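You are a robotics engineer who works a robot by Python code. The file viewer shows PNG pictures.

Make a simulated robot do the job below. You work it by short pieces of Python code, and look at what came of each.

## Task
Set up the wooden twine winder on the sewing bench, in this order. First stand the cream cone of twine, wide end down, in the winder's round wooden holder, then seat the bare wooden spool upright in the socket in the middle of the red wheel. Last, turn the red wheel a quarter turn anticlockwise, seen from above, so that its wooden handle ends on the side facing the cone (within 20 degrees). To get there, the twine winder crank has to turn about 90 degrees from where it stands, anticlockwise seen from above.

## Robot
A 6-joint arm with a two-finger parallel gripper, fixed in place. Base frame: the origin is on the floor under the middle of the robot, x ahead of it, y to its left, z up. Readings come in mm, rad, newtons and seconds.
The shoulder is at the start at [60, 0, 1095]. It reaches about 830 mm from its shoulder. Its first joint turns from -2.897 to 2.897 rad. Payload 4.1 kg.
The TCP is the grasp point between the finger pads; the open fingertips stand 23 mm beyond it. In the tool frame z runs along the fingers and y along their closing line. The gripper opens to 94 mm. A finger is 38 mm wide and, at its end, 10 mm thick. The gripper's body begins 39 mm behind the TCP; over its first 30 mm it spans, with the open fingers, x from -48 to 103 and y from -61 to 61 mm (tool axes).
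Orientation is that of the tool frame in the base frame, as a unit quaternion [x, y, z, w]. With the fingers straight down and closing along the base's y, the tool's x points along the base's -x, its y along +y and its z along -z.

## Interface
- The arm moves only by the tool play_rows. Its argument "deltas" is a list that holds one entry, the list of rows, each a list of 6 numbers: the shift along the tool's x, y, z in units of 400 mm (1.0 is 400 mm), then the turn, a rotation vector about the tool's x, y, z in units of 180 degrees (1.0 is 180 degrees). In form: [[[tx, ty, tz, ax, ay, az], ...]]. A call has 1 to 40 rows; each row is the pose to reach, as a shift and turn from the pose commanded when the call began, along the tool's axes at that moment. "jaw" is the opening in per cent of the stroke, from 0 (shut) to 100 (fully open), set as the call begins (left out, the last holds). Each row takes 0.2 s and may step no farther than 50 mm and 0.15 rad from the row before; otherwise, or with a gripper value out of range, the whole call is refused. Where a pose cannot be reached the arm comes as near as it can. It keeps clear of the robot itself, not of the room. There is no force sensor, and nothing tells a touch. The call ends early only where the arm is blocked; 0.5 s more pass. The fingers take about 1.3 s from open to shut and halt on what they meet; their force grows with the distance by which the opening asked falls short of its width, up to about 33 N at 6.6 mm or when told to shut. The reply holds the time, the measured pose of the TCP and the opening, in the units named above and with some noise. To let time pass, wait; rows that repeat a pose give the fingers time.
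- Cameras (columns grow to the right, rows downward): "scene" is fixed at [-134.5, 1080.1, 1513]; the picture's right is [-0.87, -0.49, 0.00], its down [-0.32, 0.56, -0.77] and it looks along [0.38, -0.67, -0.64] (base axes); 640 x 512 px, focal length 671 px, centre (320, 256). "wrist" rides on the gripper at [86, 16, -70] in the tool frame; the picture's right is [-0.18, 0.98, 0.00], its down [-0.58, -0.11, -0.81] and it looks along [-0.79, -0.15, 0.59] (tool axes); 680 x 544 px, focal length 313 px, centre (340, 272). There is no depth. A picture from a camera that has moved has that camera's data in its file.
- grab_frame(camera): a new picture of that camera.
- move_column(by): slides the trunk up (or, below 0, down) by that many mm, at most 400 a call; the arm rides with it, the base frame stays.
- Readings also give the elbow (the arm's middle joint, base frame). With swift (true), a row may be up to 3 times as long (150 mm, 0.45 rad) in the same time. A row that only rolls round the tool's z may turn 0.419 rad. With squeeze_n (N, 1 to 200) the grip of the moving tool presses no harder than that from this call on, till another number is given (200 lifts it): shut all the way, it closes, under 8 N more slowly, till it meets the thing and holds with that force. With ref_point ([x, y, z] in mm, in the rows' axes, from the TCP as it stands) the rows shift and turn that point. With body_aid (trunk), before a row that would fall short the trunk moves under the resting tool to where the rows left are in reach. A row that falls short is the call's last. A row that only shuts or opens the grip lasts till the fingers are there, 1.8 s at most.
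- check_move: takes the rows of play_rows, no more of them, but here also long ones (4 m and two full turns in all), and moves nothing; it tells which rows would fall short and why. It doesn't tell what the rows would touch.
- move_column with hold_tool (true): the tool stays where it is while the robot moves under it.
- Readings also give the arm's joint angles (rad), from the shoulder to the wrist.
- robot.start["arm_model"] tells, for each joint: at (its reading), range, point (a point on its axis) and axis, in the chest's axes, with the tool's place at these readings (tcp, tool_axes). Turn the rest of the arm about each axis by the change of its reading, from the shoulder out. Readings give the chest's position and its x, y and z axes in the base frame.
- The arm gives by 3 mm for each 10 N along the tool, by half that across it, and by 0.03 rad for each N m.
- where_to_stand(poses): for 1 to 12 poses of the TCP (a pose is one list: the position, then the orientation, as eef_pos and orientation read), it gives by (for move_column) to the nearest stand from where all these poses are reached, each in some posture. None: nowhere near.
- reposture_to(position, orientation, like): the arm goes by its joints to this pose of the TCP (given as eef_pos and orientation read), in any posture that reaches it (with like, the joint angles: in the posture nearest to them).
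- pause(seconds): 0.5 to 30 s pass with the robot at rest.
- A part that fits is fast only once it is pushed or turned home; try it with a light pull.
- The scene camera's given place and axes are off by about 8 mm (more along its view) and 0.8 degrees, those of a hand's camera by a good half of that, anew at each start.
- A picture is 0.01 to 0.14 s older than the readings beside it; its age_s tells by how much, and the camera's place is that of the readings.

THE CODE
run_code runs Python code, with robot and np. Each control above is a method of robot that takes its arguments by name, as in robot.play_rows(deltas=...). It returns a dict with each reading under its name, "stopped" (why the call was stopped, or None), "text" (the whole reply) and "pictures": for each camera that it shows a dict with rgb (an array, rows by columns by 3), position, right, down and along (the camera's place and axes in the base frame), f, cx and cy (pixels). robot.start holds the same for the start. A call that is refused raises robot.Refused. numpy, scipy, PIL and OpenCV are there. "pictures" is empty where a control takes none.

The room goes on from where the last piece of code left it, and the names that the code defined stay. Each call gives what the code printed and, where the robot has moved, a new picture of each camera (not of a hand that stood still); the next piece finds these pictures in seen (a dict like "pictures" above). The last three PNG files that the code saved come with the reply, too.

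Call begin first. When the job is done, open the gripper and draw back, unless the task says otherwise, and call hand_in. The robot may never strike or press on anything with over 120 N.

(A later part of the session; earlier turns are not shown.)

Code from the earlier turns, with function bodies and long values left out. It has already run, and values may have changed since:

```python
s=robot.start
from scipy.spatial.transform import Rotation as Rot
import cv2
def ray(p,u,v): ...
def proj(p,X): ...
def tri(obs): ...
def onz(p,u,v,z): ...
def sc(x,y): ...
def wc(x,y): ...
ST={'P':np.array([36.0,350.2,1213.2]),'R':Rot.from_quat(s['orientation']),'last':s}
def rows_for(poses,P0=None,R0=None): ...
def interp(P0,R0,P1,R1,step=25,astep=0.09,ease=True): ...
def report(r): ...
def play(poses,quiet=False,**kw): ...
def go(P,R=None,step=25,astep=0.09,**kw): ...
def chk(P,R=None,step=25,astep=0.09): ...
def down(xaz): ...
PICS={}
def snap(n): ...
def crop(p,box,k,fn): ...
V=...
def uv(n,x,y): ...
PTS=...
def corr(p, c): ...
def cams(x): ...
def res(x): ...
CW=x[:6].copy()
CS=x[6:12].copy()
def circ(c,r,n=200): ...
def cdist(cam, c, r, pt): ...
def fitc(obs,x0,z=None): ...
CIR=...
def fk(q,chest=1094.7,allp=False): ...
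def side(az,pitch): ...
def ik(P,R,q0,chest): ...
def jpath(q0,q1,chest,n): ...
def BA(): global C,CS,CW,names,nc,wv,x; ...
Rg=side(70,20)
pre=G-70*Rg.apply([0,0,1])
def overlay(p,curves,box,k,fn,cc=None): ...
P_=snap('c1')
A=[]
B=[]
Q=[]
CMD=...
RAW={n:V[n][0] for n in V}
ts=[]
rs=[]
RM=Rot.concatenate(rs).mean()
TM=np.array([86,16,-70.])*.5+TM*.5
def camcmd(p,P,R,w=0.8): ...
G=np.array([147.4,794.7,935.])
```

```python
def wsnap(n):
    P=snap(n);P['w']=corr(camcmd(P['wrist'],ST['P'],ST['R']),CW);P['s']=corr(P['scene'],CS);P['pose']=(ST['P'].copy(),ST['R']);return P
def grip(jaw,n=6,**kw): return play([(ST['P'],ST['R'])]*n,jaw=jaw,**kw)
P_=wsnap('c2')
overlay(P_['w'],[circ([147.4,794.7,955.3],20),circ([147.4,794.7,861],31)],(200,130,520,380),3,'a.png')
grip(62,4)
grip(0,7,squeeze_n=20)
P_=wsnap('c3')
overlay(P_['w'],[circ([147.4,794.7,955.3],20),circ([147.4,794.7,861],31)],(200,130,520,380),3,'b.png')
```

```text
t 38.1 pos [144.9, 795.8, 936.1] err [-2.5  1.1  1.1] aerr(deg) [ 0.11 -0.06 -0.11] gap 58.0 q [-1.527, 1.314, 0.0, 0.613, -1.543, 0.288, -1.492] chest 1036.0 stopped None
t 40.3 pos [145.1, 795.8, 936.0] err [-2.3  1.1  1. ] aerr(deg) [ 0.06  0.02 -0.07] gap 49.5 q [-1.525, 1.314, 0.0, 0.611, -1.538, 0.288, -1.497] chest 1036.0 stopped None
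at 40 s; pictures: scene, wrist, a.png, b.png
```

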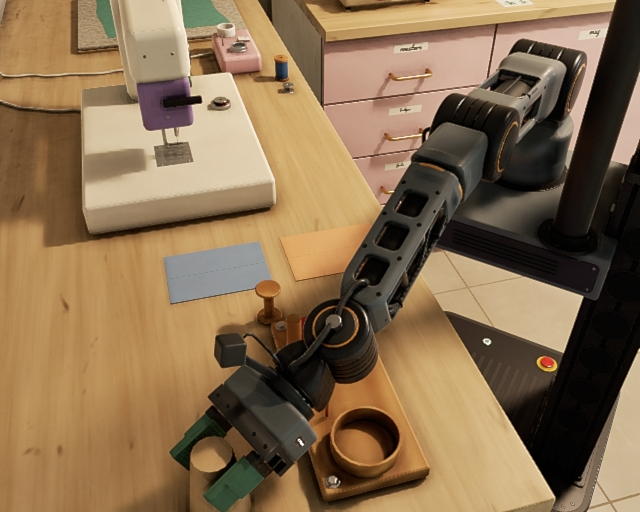

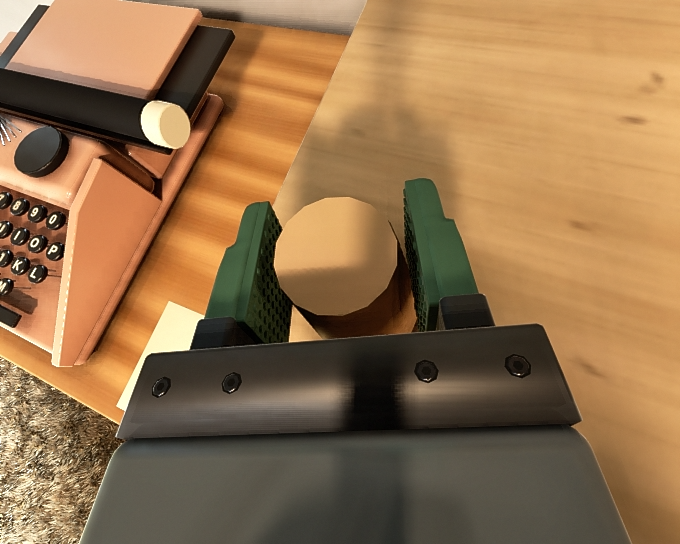

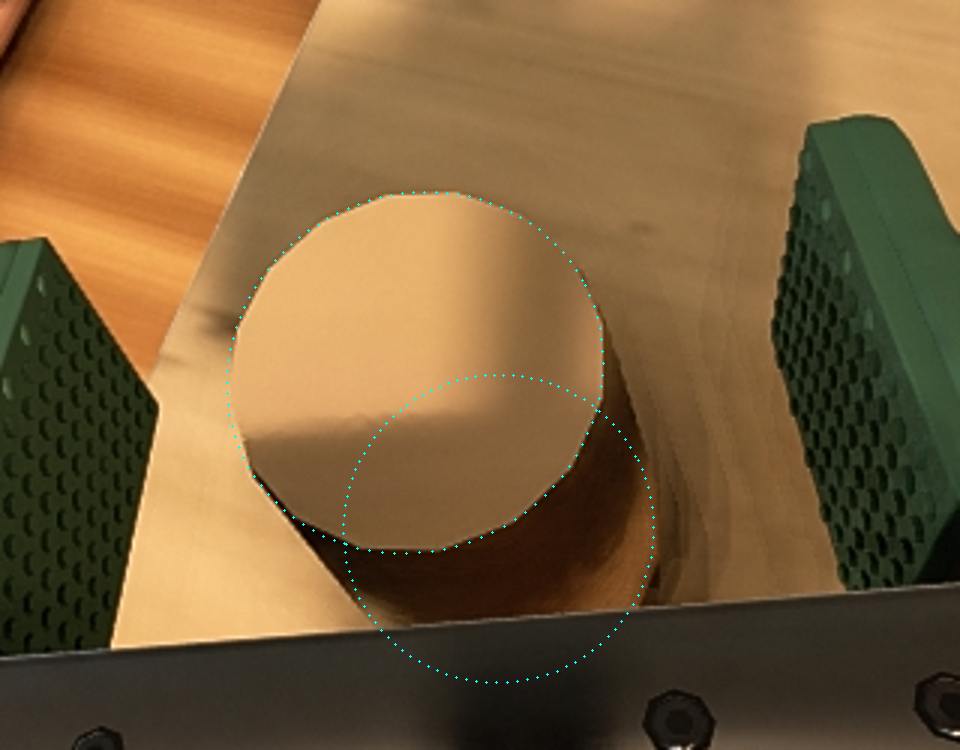

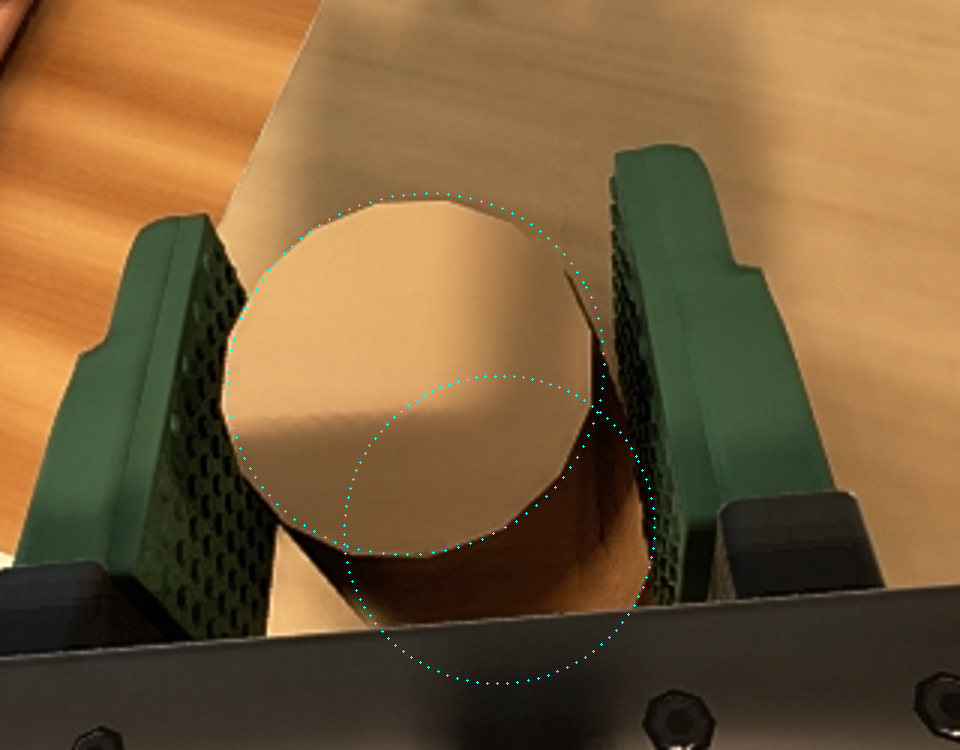

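```python
go(G+[0,0,15],Rg,step=6)
go(G+[0,0,80],Rg,step=15)
P_=wsnap('c4')
def cone_curves(d): return [circ(np.array([147.4,794.7,955.3])+d,20),circ(np.array([147.4,794.7,861])+d,31)]
overlay(P_['w'],cone_curves(ST['P']-G),(200,130,520,380),3,'a.png')
overlay(P_['s'],cone_curves(ST['P']-G),(100,340,340,512),4,'b.png')
```

```text
t 41.4 pos [144.6, 795.1, 949.6] err [-2.8  0.4 -0.4] aerr(deg) [ 0.02  0.07 -0.12] gap 49.5 q [-1.527, 1.283, 0.0, 0.63, -1.497, 0.29, -1.538] chest 1036.0 stopped None
t 43.1 pos [145.4, 797.0, 1018.9] err [-2.   2.3  3.9] aerr(deg) [ 0.06  0.02 -0.07] gap 49.5 q [-1.527, 1.196, 0.0, 0.595, -1.119, 0.321, -1.936] chest 1036.0 stopped None
at 43 s; pictures: scene, wrist, a.png, b.png
```

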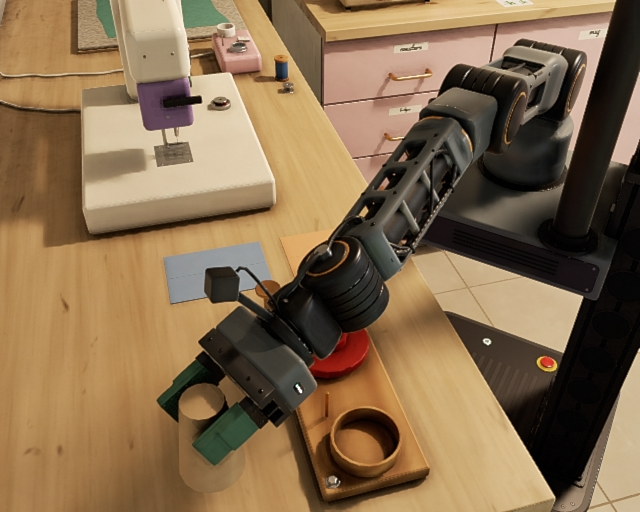

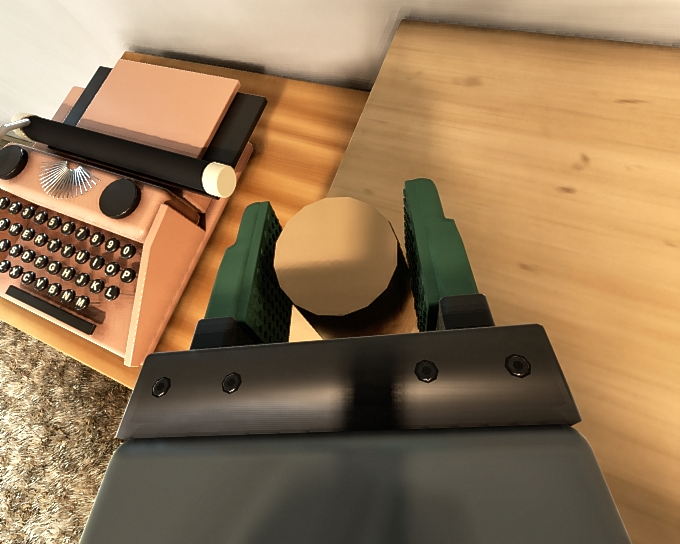

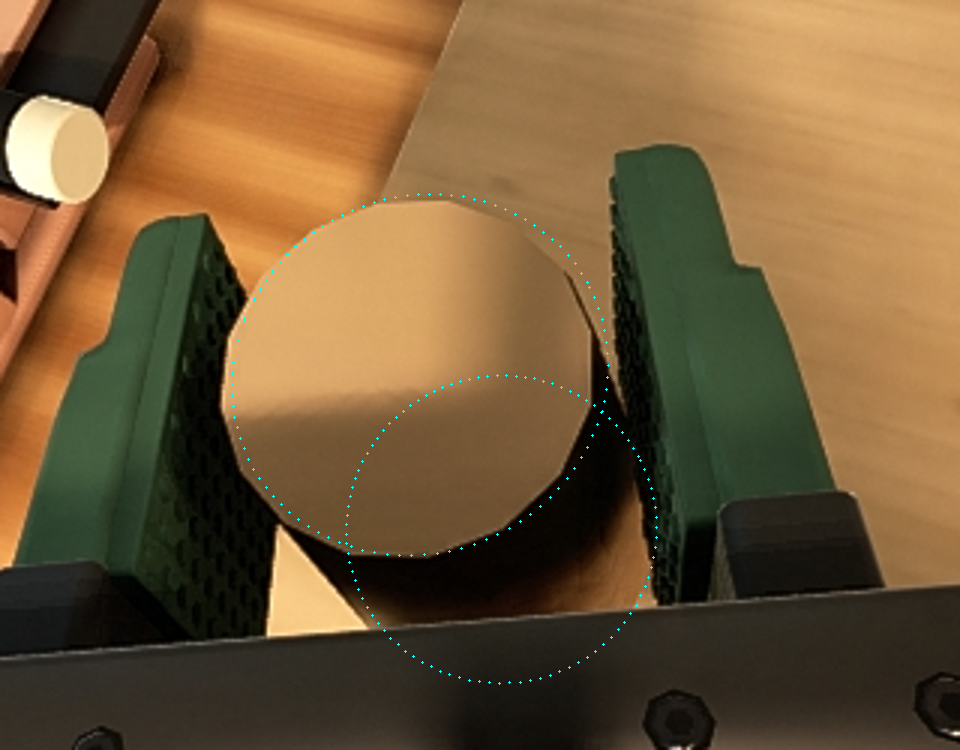

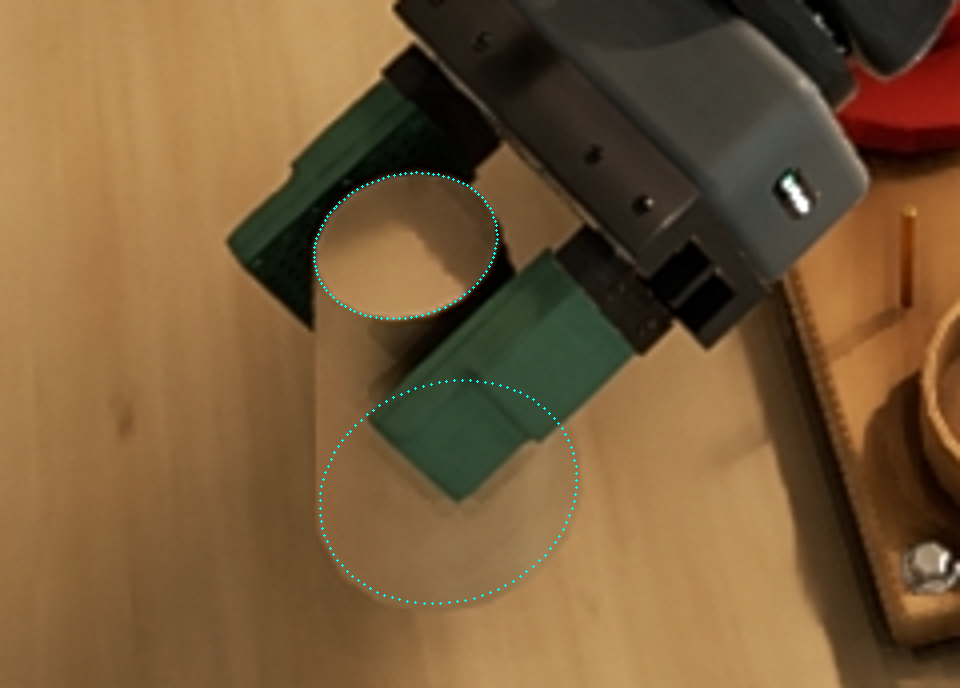

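```python
H=np.array([42.7,663.8,0])
chk(H+[0,0,1015],Rg)
go(H+[0,0,1015],Rg,step=18)
go(H+[0,0,982],Rg,step=10)
P_=wsnap('c5')
overlay(P_['w'],cone_curves(ST['P']-G)+[circ([42.6,663.8,897.8],35.3)],(200,130,520,380),3,'a.png')
overlay(P_['s'],cone_curves(ST['P']-G)+[circ([42.6,663.8,897.8],35.3)],(280,330,460,512),6,'b.png')
```

```text
every row is in reach
t 45.6 pos [41.4, 661.8, 1015.3] err [-1.3 -2.   0.3] aerr(deg) [ 0.11 -0.06 -0.11] gap 49.4 q [-1.719, 0.679, 0.0, 1.557, -2.065, 0.538, -0.827] chest 1036.0 stopped None
t 47.1 pos [41.5, 664.0, 982.8] err [-1.2  0.2  0.8] aerr(deg) [-0.06  0.02 -0.18] gap 49.4 q [-1.719, 0.745, 0.0, 1.555, -2.152, 0.569, -0.724] chest 1036.0 stopped None
at 47 s; pictures: scene, wrist, a.png, b.png
```

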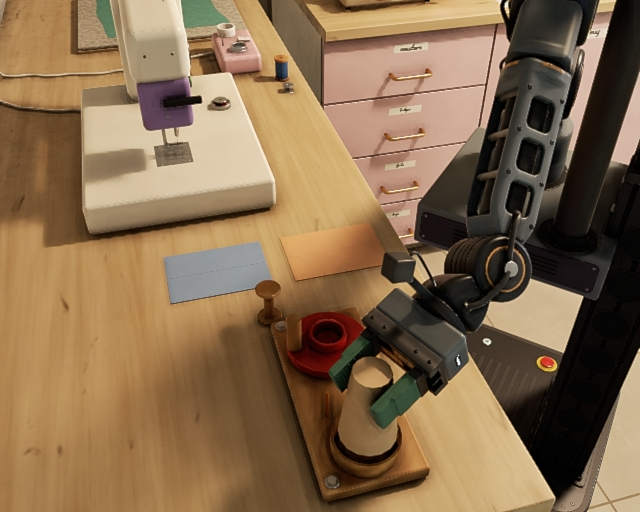

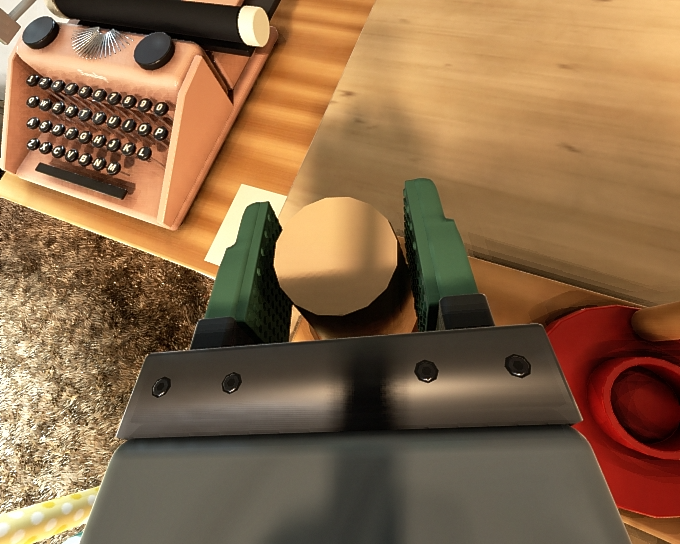

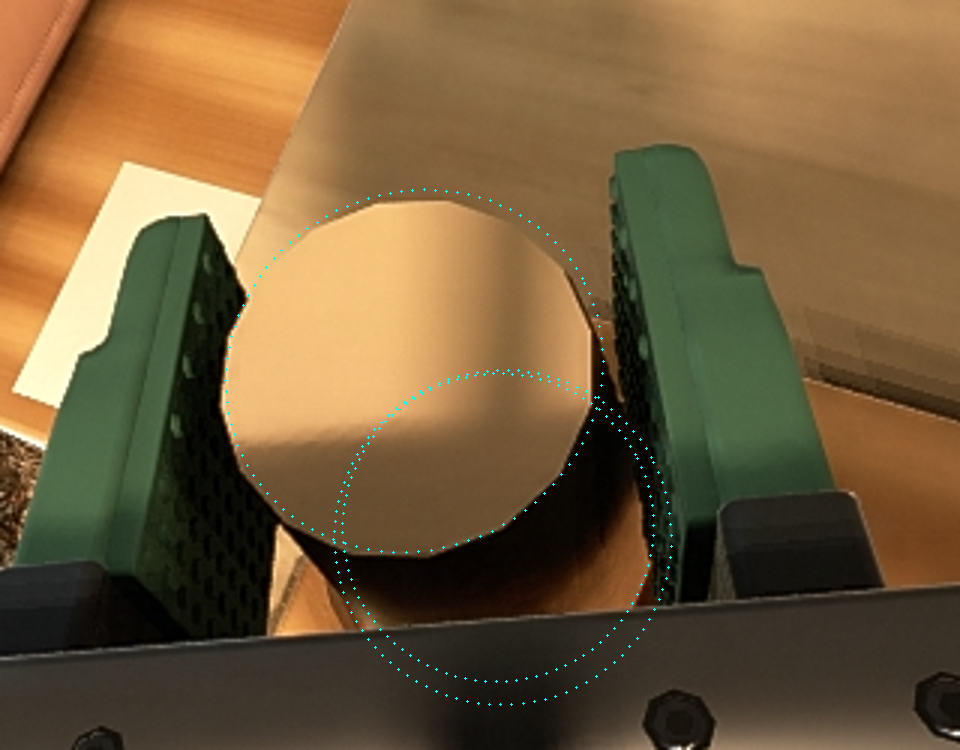

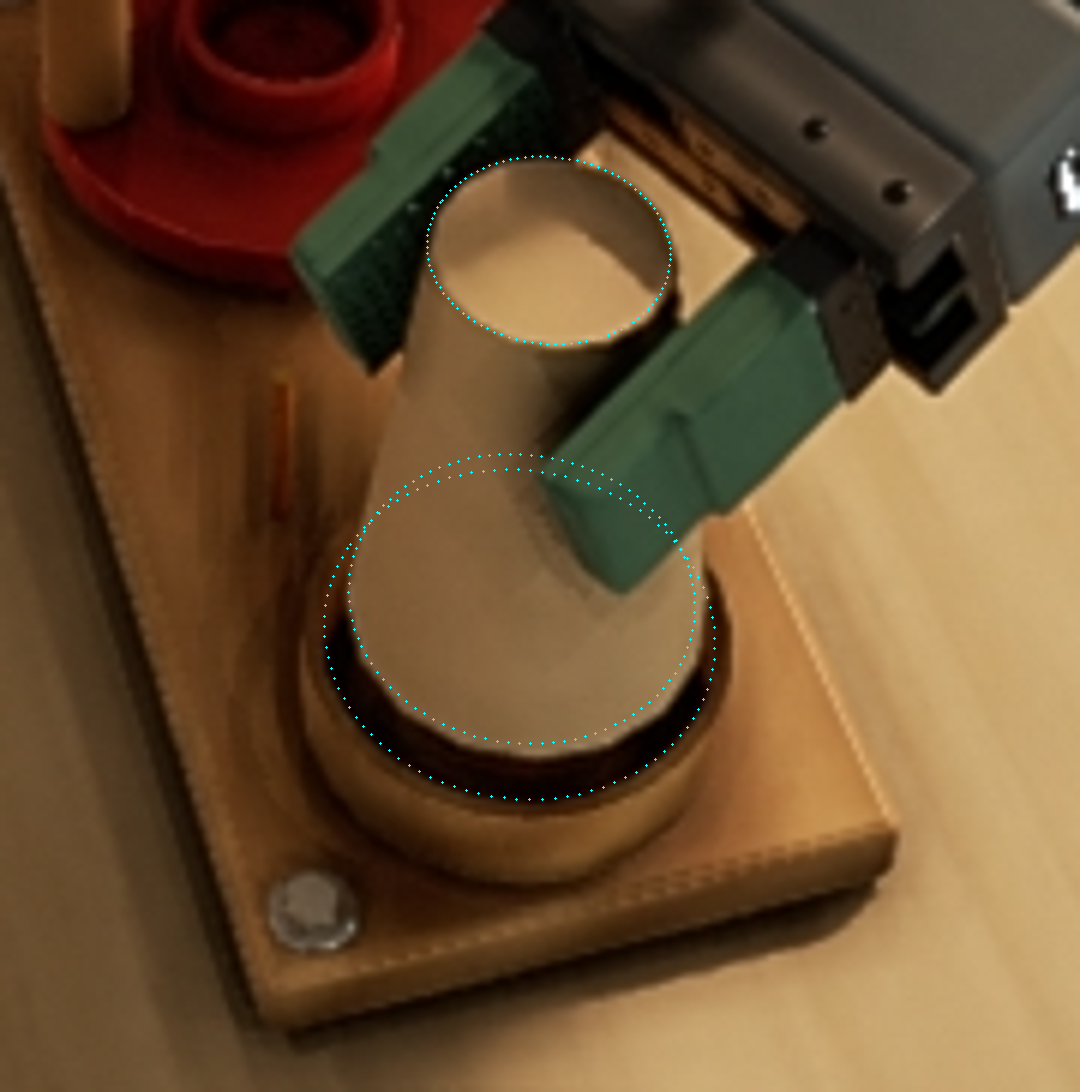

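```python
H=np.array([43.4,663.6,0])
go(H+[0,0,975],Rg,step=4)
go(H+[0,0,958],Rg,step=4)
P_=wsnap('c6')
overlay(P_['w'],cone_curves(ST['P']-G),(200,130,520,380),3,'a.png')
overlay(P_['s'],cone_curves(ST['P']-G)[:1],(280,330,460,512),6,'b.png')
```

```text
t 47.9 pos [42.7, 663.8, 976.5] err [-0.7  0.2  1.5] aerr(deg) [ 0.11 -0.06 -0.11] gap 49.4 q [-1.717, 0.757, 0.0, 1.555, -2.171, 0.574, -0.703] chest 1036.0 stopped None
t 49.4 pos [42.2, 664.1, 957.3] err [-1.2  0.5 -0.7] aerr(deg) [-0.06  0.02 -0.18] gap 49.4 q [-1.717, 0.791, 0.0, 1.557, -2.213, 0.595, -0.651] chest 1036.0 stopped None
at 49 s; pictures: scene, wrist, a.png, b.png
```

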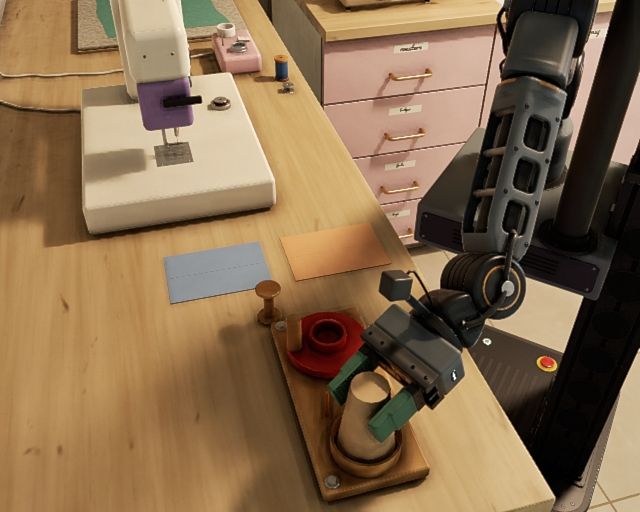

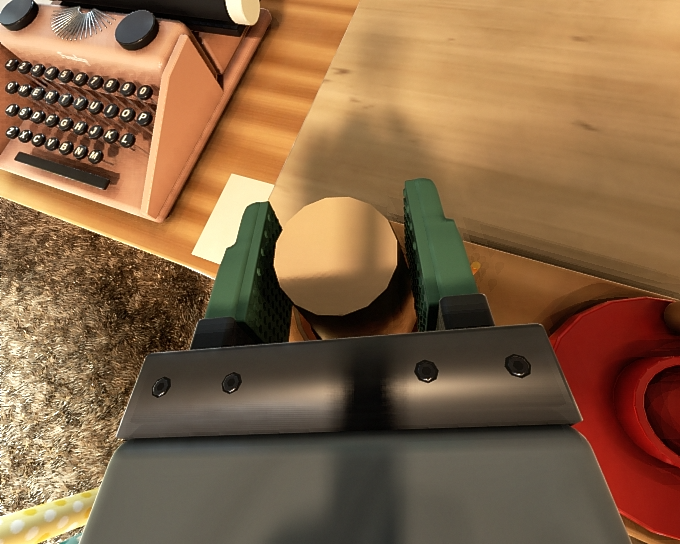

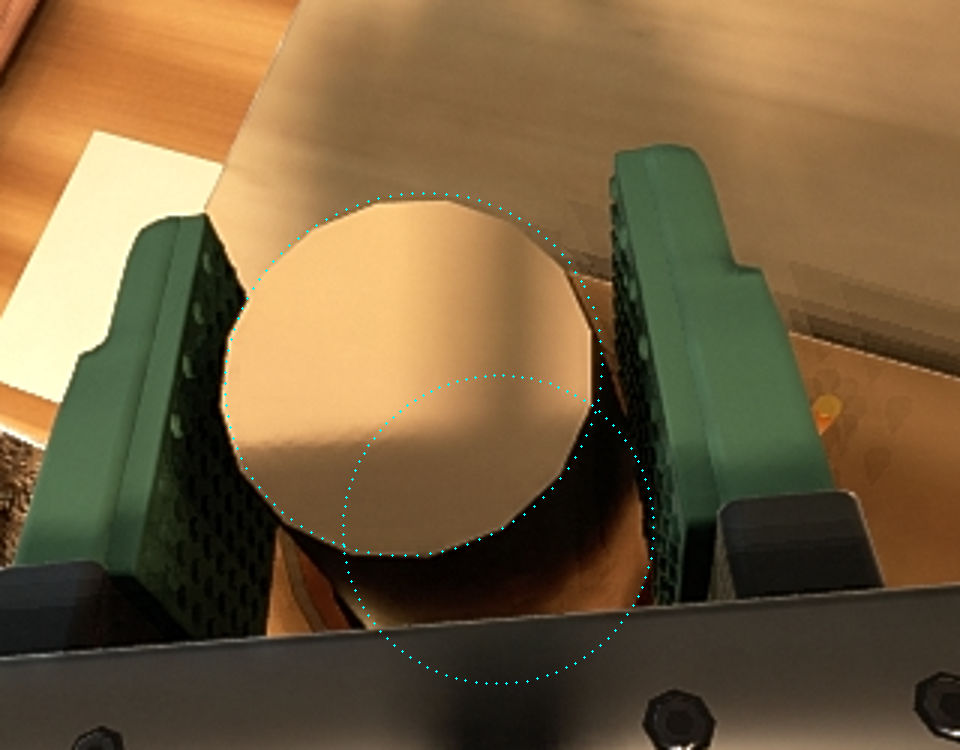

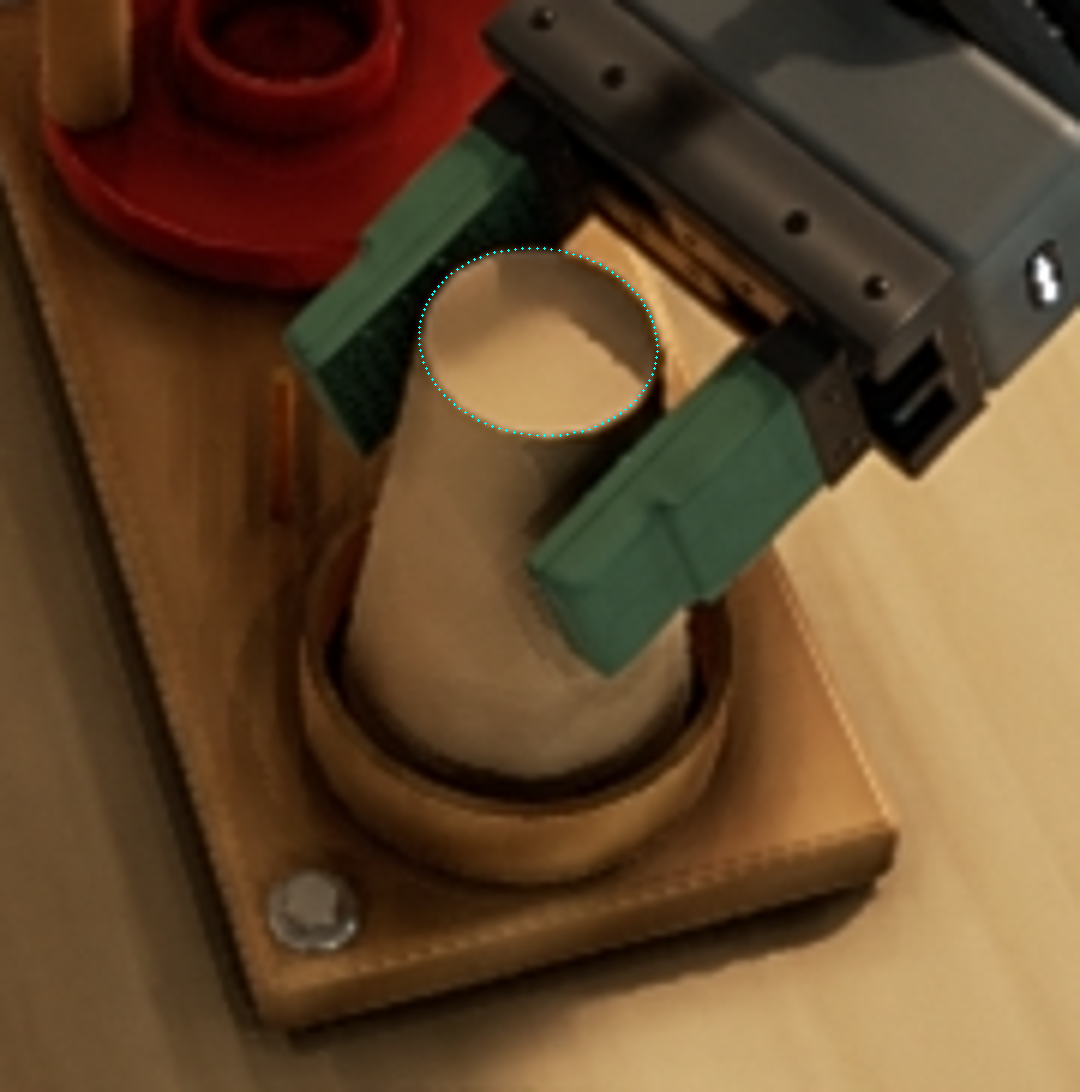

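```python
def shift(a,b,box):
    g=lambda p:cv2.cvtColor(p['rgb'],cv2.COLOR_RGB2GRAY).astype(np.float32)
    A=g(a)[box[1]:box[3],box[0]:box[2]];B=g(b)[box[1]:box[3],box[0]:box[2]]
    M=np.eye(2,3,dtype=np.float32)
    try: _,M=cv2.findTransformECC(A,B,M,cv2.MOTION_TRANSLATION,(3,100,1e-5),None,3)
    except Exception as e: return None
    return M[:,2]
prev=PICS['c6']
for z in (956,954,952,950.5):
    r=go(H+[0,0,z],Rg,quiet=True);robot.pause(seconds=0.5);cur=wsnap('t')
    print(z,r['eef_pos'],fk(r['joint angles'],r['chest position'][2])[0],r['finger_gap'],'bg',shift(prev['wrist'],cur['wrist'],(560,280,660,340)),'cone',shift(prev['wrist'],cur['wrist'],(290,285,390,325)),'scene',shift(prev['scene'],cur['scene'],(395,320,455,380)))
    prev=cur
```

```text
956 [41.0, 664.6, 956.9] [ 43.04 664.04 958.31] 49.4 bg [ 2.64 -0.01] cone [0.03 0.03] scene [-0.17  1.26]
954 [42.3, 664.1, 953.8] [ 42.93 664.28 955.06] 49.4 bg [ 3.92 -0.44] cone [0.01 0.03] scene [-0.47  1.94]
952 [42.4, 663.7, 953.8] [ 42.94 664.54 955.84] 49.4 bg [ 0.08 -0.08] cone [-0.04 -0.12] scene [ 0.2  -0.02]
950.5 [42.3, 663.8, 953.8] [ 43.06 664.55 954.72] 49.4 bg [-0.05  0.13] cone [-0.06 -0.21] scene [-0.14  0.02]
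at 53 s; pictures: scene, wrist
```

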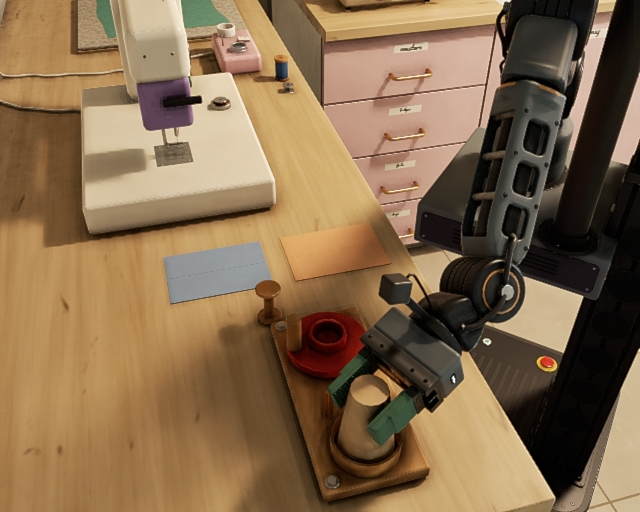

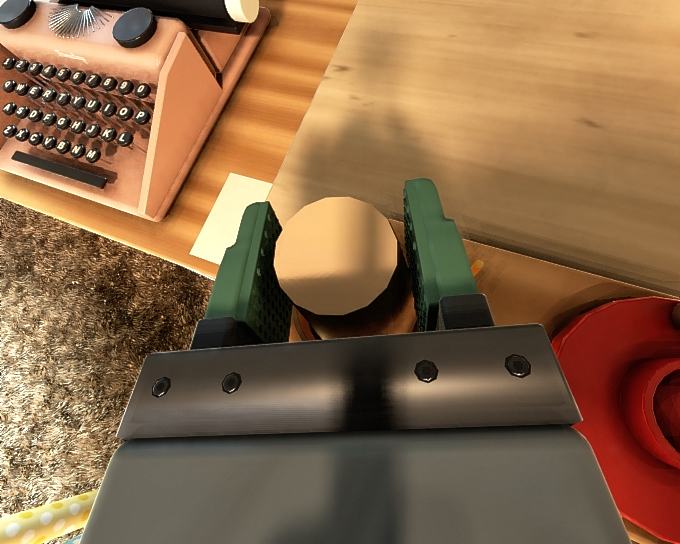

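```python
go(H+[0,0,953],Rg)
grip(72,6)
go(H+[0,0,975]-10*Rg.apply([0,0,1]),Rg,step=8)
go([35,630,1060],Rg,step=20,jaw=100)
P_=wsnap('c7')
overlay(P_['w'],[circ([42.8,663.8,973.5],20),circ([42.6,663.8,897.8],35.3)],(200,130,520,380),3,'a.png')
crop(P_['scene'],(240,260,460,512),5,'b.png')
```

```text
t 53.6 pos [42.3, 663.8, 953.8] err [-1.1  0.2  0.8] aerr(deg) [ 0.16 -0.02 -0.18] gap 49.4 q [-1.717, 0.803, 0.0, 1.552, -2.225, 0.602, -0.639] chest 1036.0 stopped None
t 55.6 pos [42.5, 665.3, 951.6] err [-0.9  1.7 -1.4] aerr(deg) [ 0.16 -0.02 -0.18] gap 67.5 q [-1.717, 0.806, 0.0, 1.552, -2.229, 0.604, -0.634] chest 1036.0 stopped None
t 57.0 pos [39.2, 656.8, 978.7] err [-0.99  2.03  0.28] aerr(deg) [ 0.16 -0.02 -0.18] gap 67.5 q [-1.724, 0.733, 0.0, 1.595, -2.182, 0.59, -0.682] chest 1036.0 stopped None
t 58.6 pos [34.2, 629.9, 1061.3] err [-0.8 -0.1  1.3] aerr(deg) [ 0.16 -0.02 -0.18] gap 93.5 q [-1.744, 0.518, 0.0, 1.677, -1.979, 0.538, -0.911] chest 1036.0 stopped None
at 59 s; pictures: scene, wrist, a.png, b.png
```

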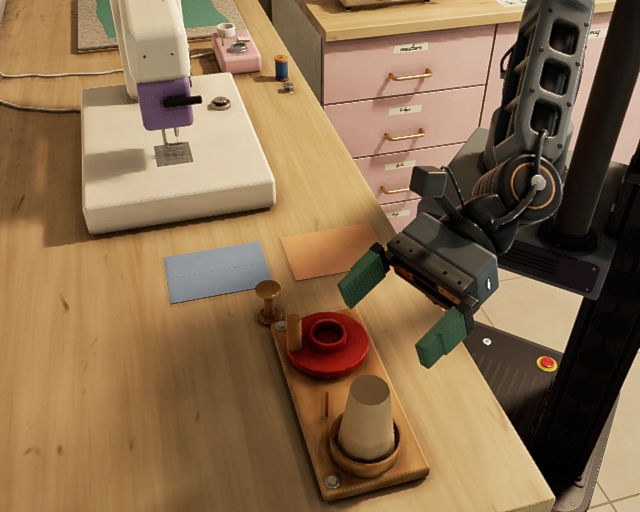

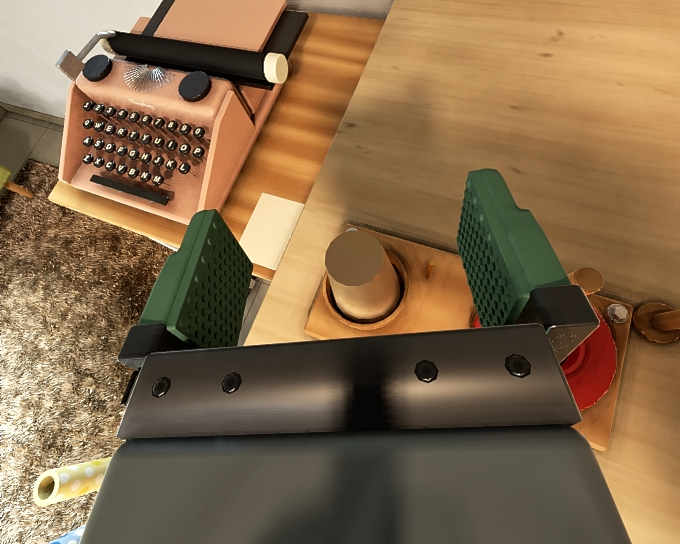

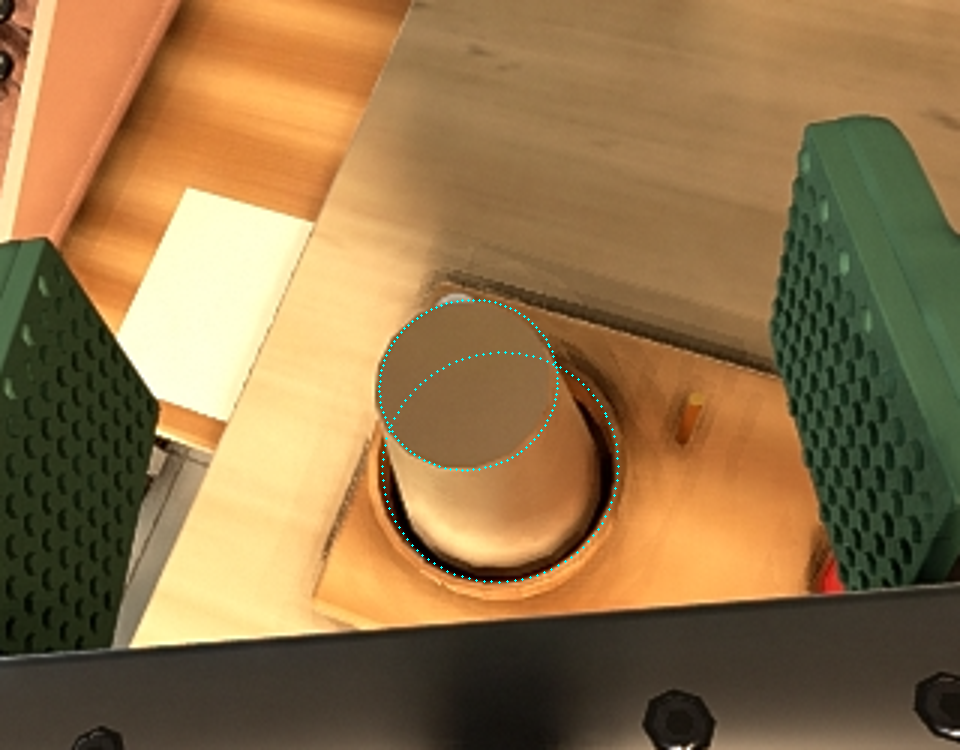

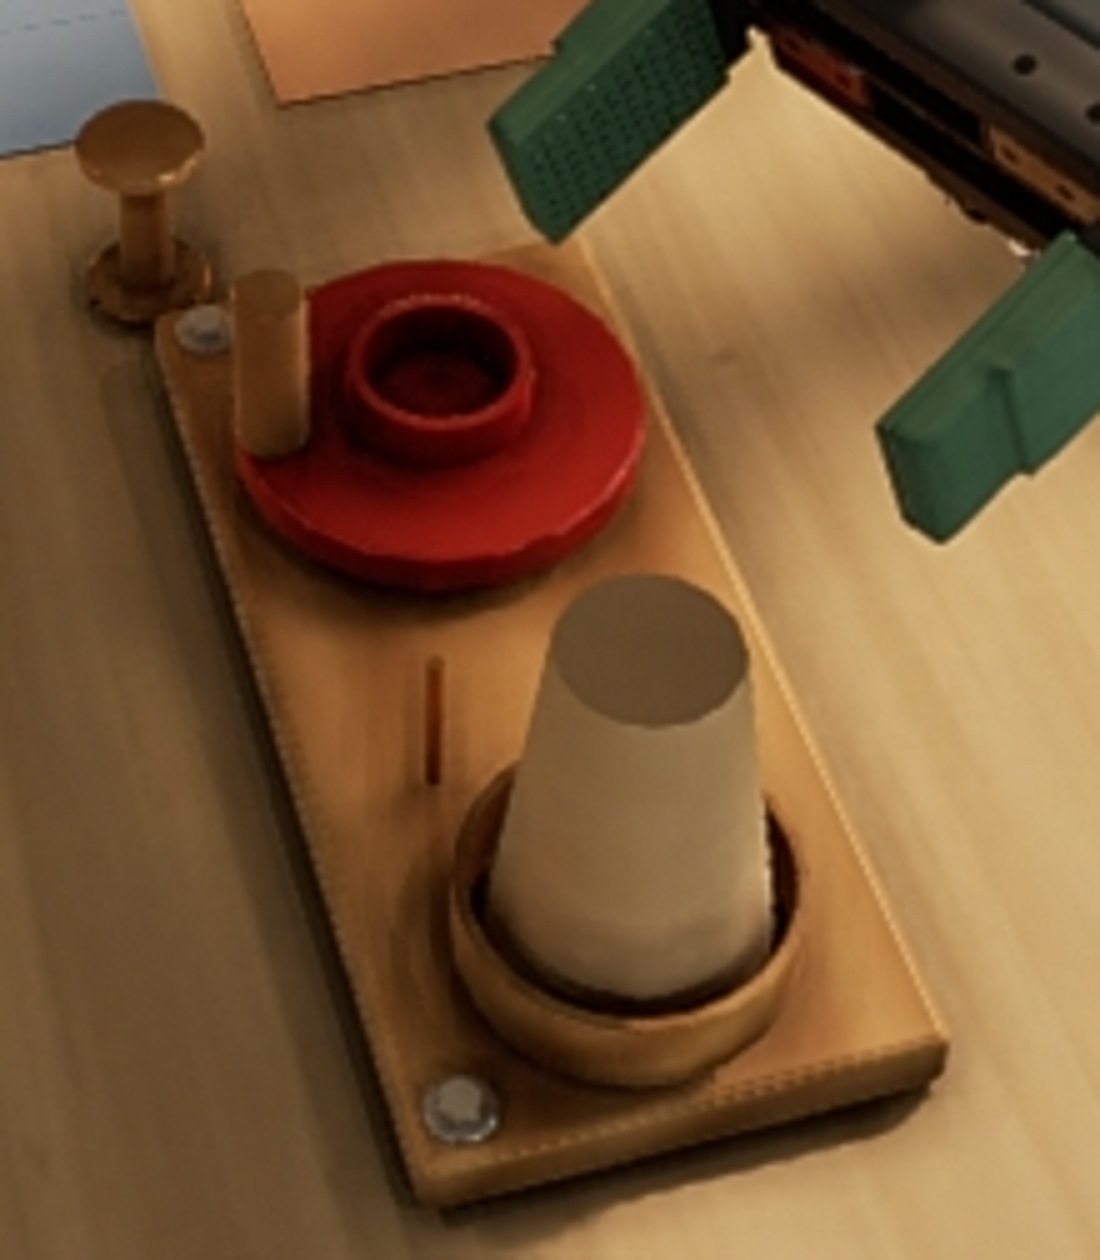

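```python
r=go([50,610,1130],Rg)
Rs=down(-135);T=np.array([235,515,1080.])
q0=np.array(r['joint angles']);ch=r['chest position'][2]
q1,e=ik(T,Rs,[-1.3,.6,0,1.3,0,1.2,0.5],ch)
path=jpath(q0,q1,ch,34);path[-1]=(T,Rs)
print(q0,q1,e);print(np.array([p for p,_ in path])[::3])
t=robot.check_move(deltas=[rows_for(path)])['text'];print(t)
assert 'every row is in reach' in t and min(p[2] for p,_ in path)>1050
r=play(path)
go([240,521,985],Rs,jaw=70)
P_=wsnap('s1')
SP=np.array([253,533.6,914.])
overlay(P_['w'],[circ(SP,16.7),circ(SP-[0,0,52],16.7)],(200,100,520,350),4,'a.png')
```

```text
t 59.9 pos [47.8, 610.9, 1129.7] err [-2.2  0.9 -0.3] aerr(deg) [ 0.24  0.03 -0.13] gap 93.5 q [-1.723, 0.361, 0.0, 1.693, -1.751, 0.48, -1.182] chest 1036.0 stopped None
[-1.72  0.36  0.    1.69 -1.75  0.48 -1.18] [-1.24  0.6   0.    1.13 -0.    1.41  0.46] 8.390898564984397e-13
[[  61.73  610.92 1132.19]
 [ 100.77  609.7  1133.39]
 [ 136.71  603.81 1130.97]
 [ 168.29  594.26 1125.43]
 [ 194.59  582.24 1117.53]
 [ 215.1   568.96 1108.21]
 [ 229.7   555.64 1098.49]
 [ 238.68  543.28 1089.47]
 [ 242.69  532.71 1082.22]
 [ 242.66  524.41 1077.72]
 [ 239.68  518.56 1076.77]
 [ 235.    515.   1080.  ]]
would fall short: row 30, 31, 32, 33, 34 (row 30: joint 4 at its end (1 is at the shoulder); short by 2.0 mm and 3.246 rad; another posture of the arm reaches the last pose; with body_aid the robot looks for a place from which the rows are in reach)
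Traceback (most recent call last):
  File "code25", line 9, in <module>
    assert 'every row is in reach' in t and min(p[2] for p,_ in path)>1050
           ^^^^^^^^^^^^^^^^^^^^^^^^^^^^^^^^^^^^^^^^^^^^^^^^^^^^^^^^^^^^^^^
AssertionError
at 60 s; pictures: scene, wrist
```

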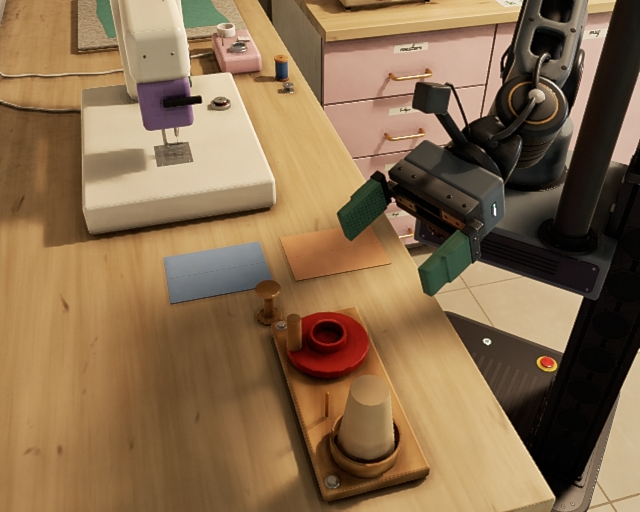

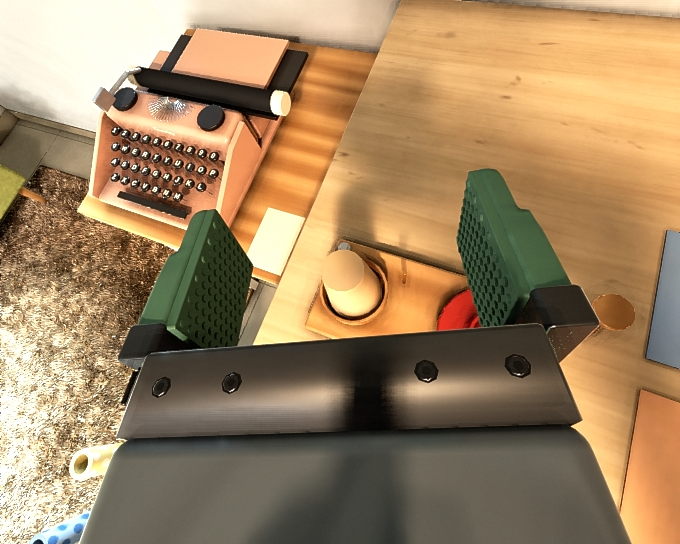

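```python
print(np.round([np.linalg.norm(r_[3:]) for r_ in rows_for(path)][26:],2))
for part in (path[:17],path[17:]):
    t=robot.check_move(deltas=[rows_for(part)])['text'];print(t)
    assert 'every row is in reach' in t
    r=play(part)
go([240,521,985],Rs,jaw=70)
P_=wsnap('s1')
SP=np.array([253,533.6,914.])
overlay(P_['w'],[circ(SP,16.7),circ(SP-[0,0,52],16.7)],(200,100,520,350),4,'a.png')
```

```text
[0.91 0.94 0.97 1.   0.97 0.94 0.91 0.89]
every row is in reach
t 63.8 pos [220.1, 563.9, 1104.1] err [-0.51 -0.57 -0.86] aerr(deg) [ 0.12 -0.15 -0.16] gap 93.5 q [-1.484, 0.478, 0.0, 1.415, -0.881, 0.948, -0.354] chest 1036.0 stopped None
every row is in reach
t 67.5 pos [234.9, 514.3, 1080.9] err [-0.1 -0.7  0.9] aerr(deg) [-0.26  0.02 -0.08] gap 93.5 q [-1.243, 0.599, 0.0, 1.124, 0.0, 1.422, 0.459] chest 1036.0 stopped None
t 69.0 pos [239.2, 519.7, 985.1] err [-0.8 -1.3  0.1] aerr(deg) [ 0.09 -0.21 -0.08] gap 65.5 q [-1.239, 0.675, 0.0, 1.286, -0.002, 1.176, 0.457] chest 1036.0 stopped None
at 69 s; pictures: scene, wrist, a.png
```

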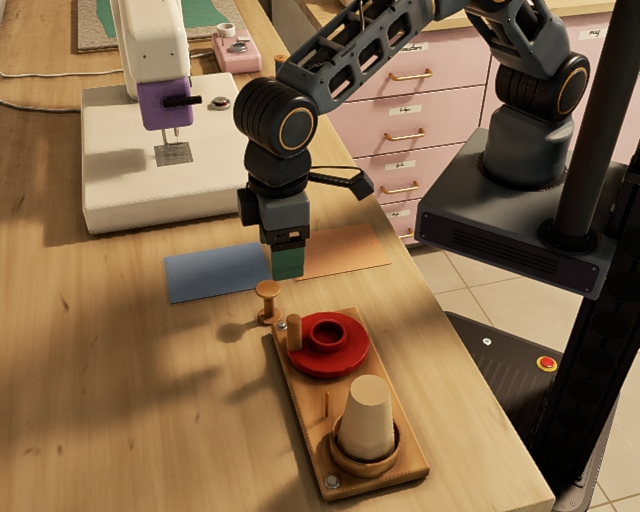

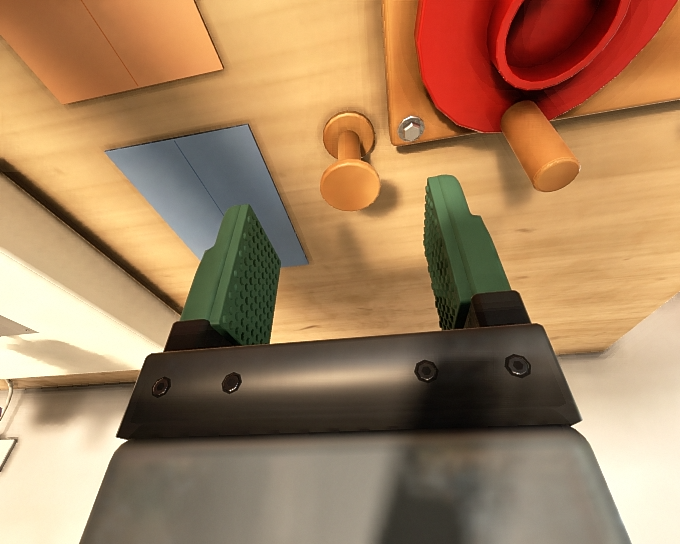

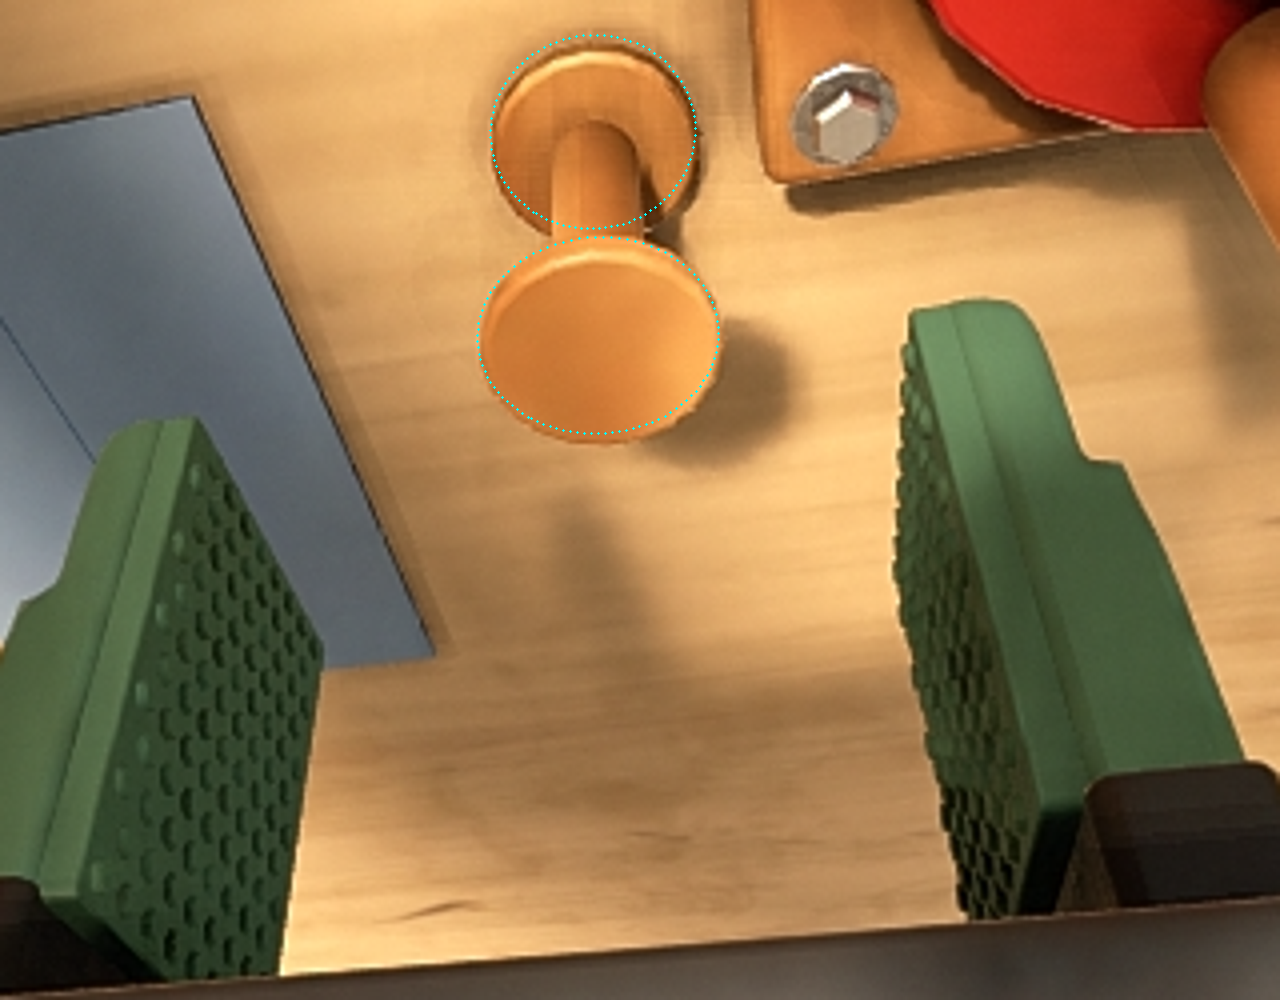

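```python
go([136,545.5,990],Rs)
P_=wsnap('s2')
SK=np.array([148.8,558.1,907.])
overlay(P_['w'],[circ(SK,19.2),circ(SK-[0,0,14.7],19.2),circ(SK-[0,0,14.7],51.5),circ([179.5,588.7,942.5],8)],(230,50,490,290),5,'a.png')
go([253.5,534.1,990],Rs)
go([253.5,534.1,950],Rs,step=12)
P_=wsnap('s3')
overlay(P_['w'],[circ(SP,16.7),circ(SP-[0,0,52],16.7)],(230,80,490,320),5,'b.png')
```

```text
t 70.5 pos [136.9, 546.6, 987.9] err [ 0.9  1.1 -2.1] aerr(deg) [ 0.09 -0.21 -0.08] gap 65.5 q [-1.433, 0.679, 0.0, 1.267, -0.003, 1.192, 0.651] chest 1036.0 stopped None
t 72.2 pos [252.2, 534.5, 991.0] err [-1.3  0.4  1. ] aerr(deg) [ 0.09 -0.21 -0.08] gap 65.5 q [-1.225, 0.737, 0.0, 1.166, 0.0, 1.236, 0.442] chest 1036.0 stopped None
t 73.7 pos [252.3, 534.7, 949.7] err [-1.2  0.6 -0.3] aerr(deg) [ 0.09 -0.21 -0.08] gap 65.5 q [-1.227, 0.784, 0.0, 1.21, -0.002, 1.147, 0.443] chest 1036.0 stopped None
at 74 s; pictures: scene, wrist, a.png, b.png
```

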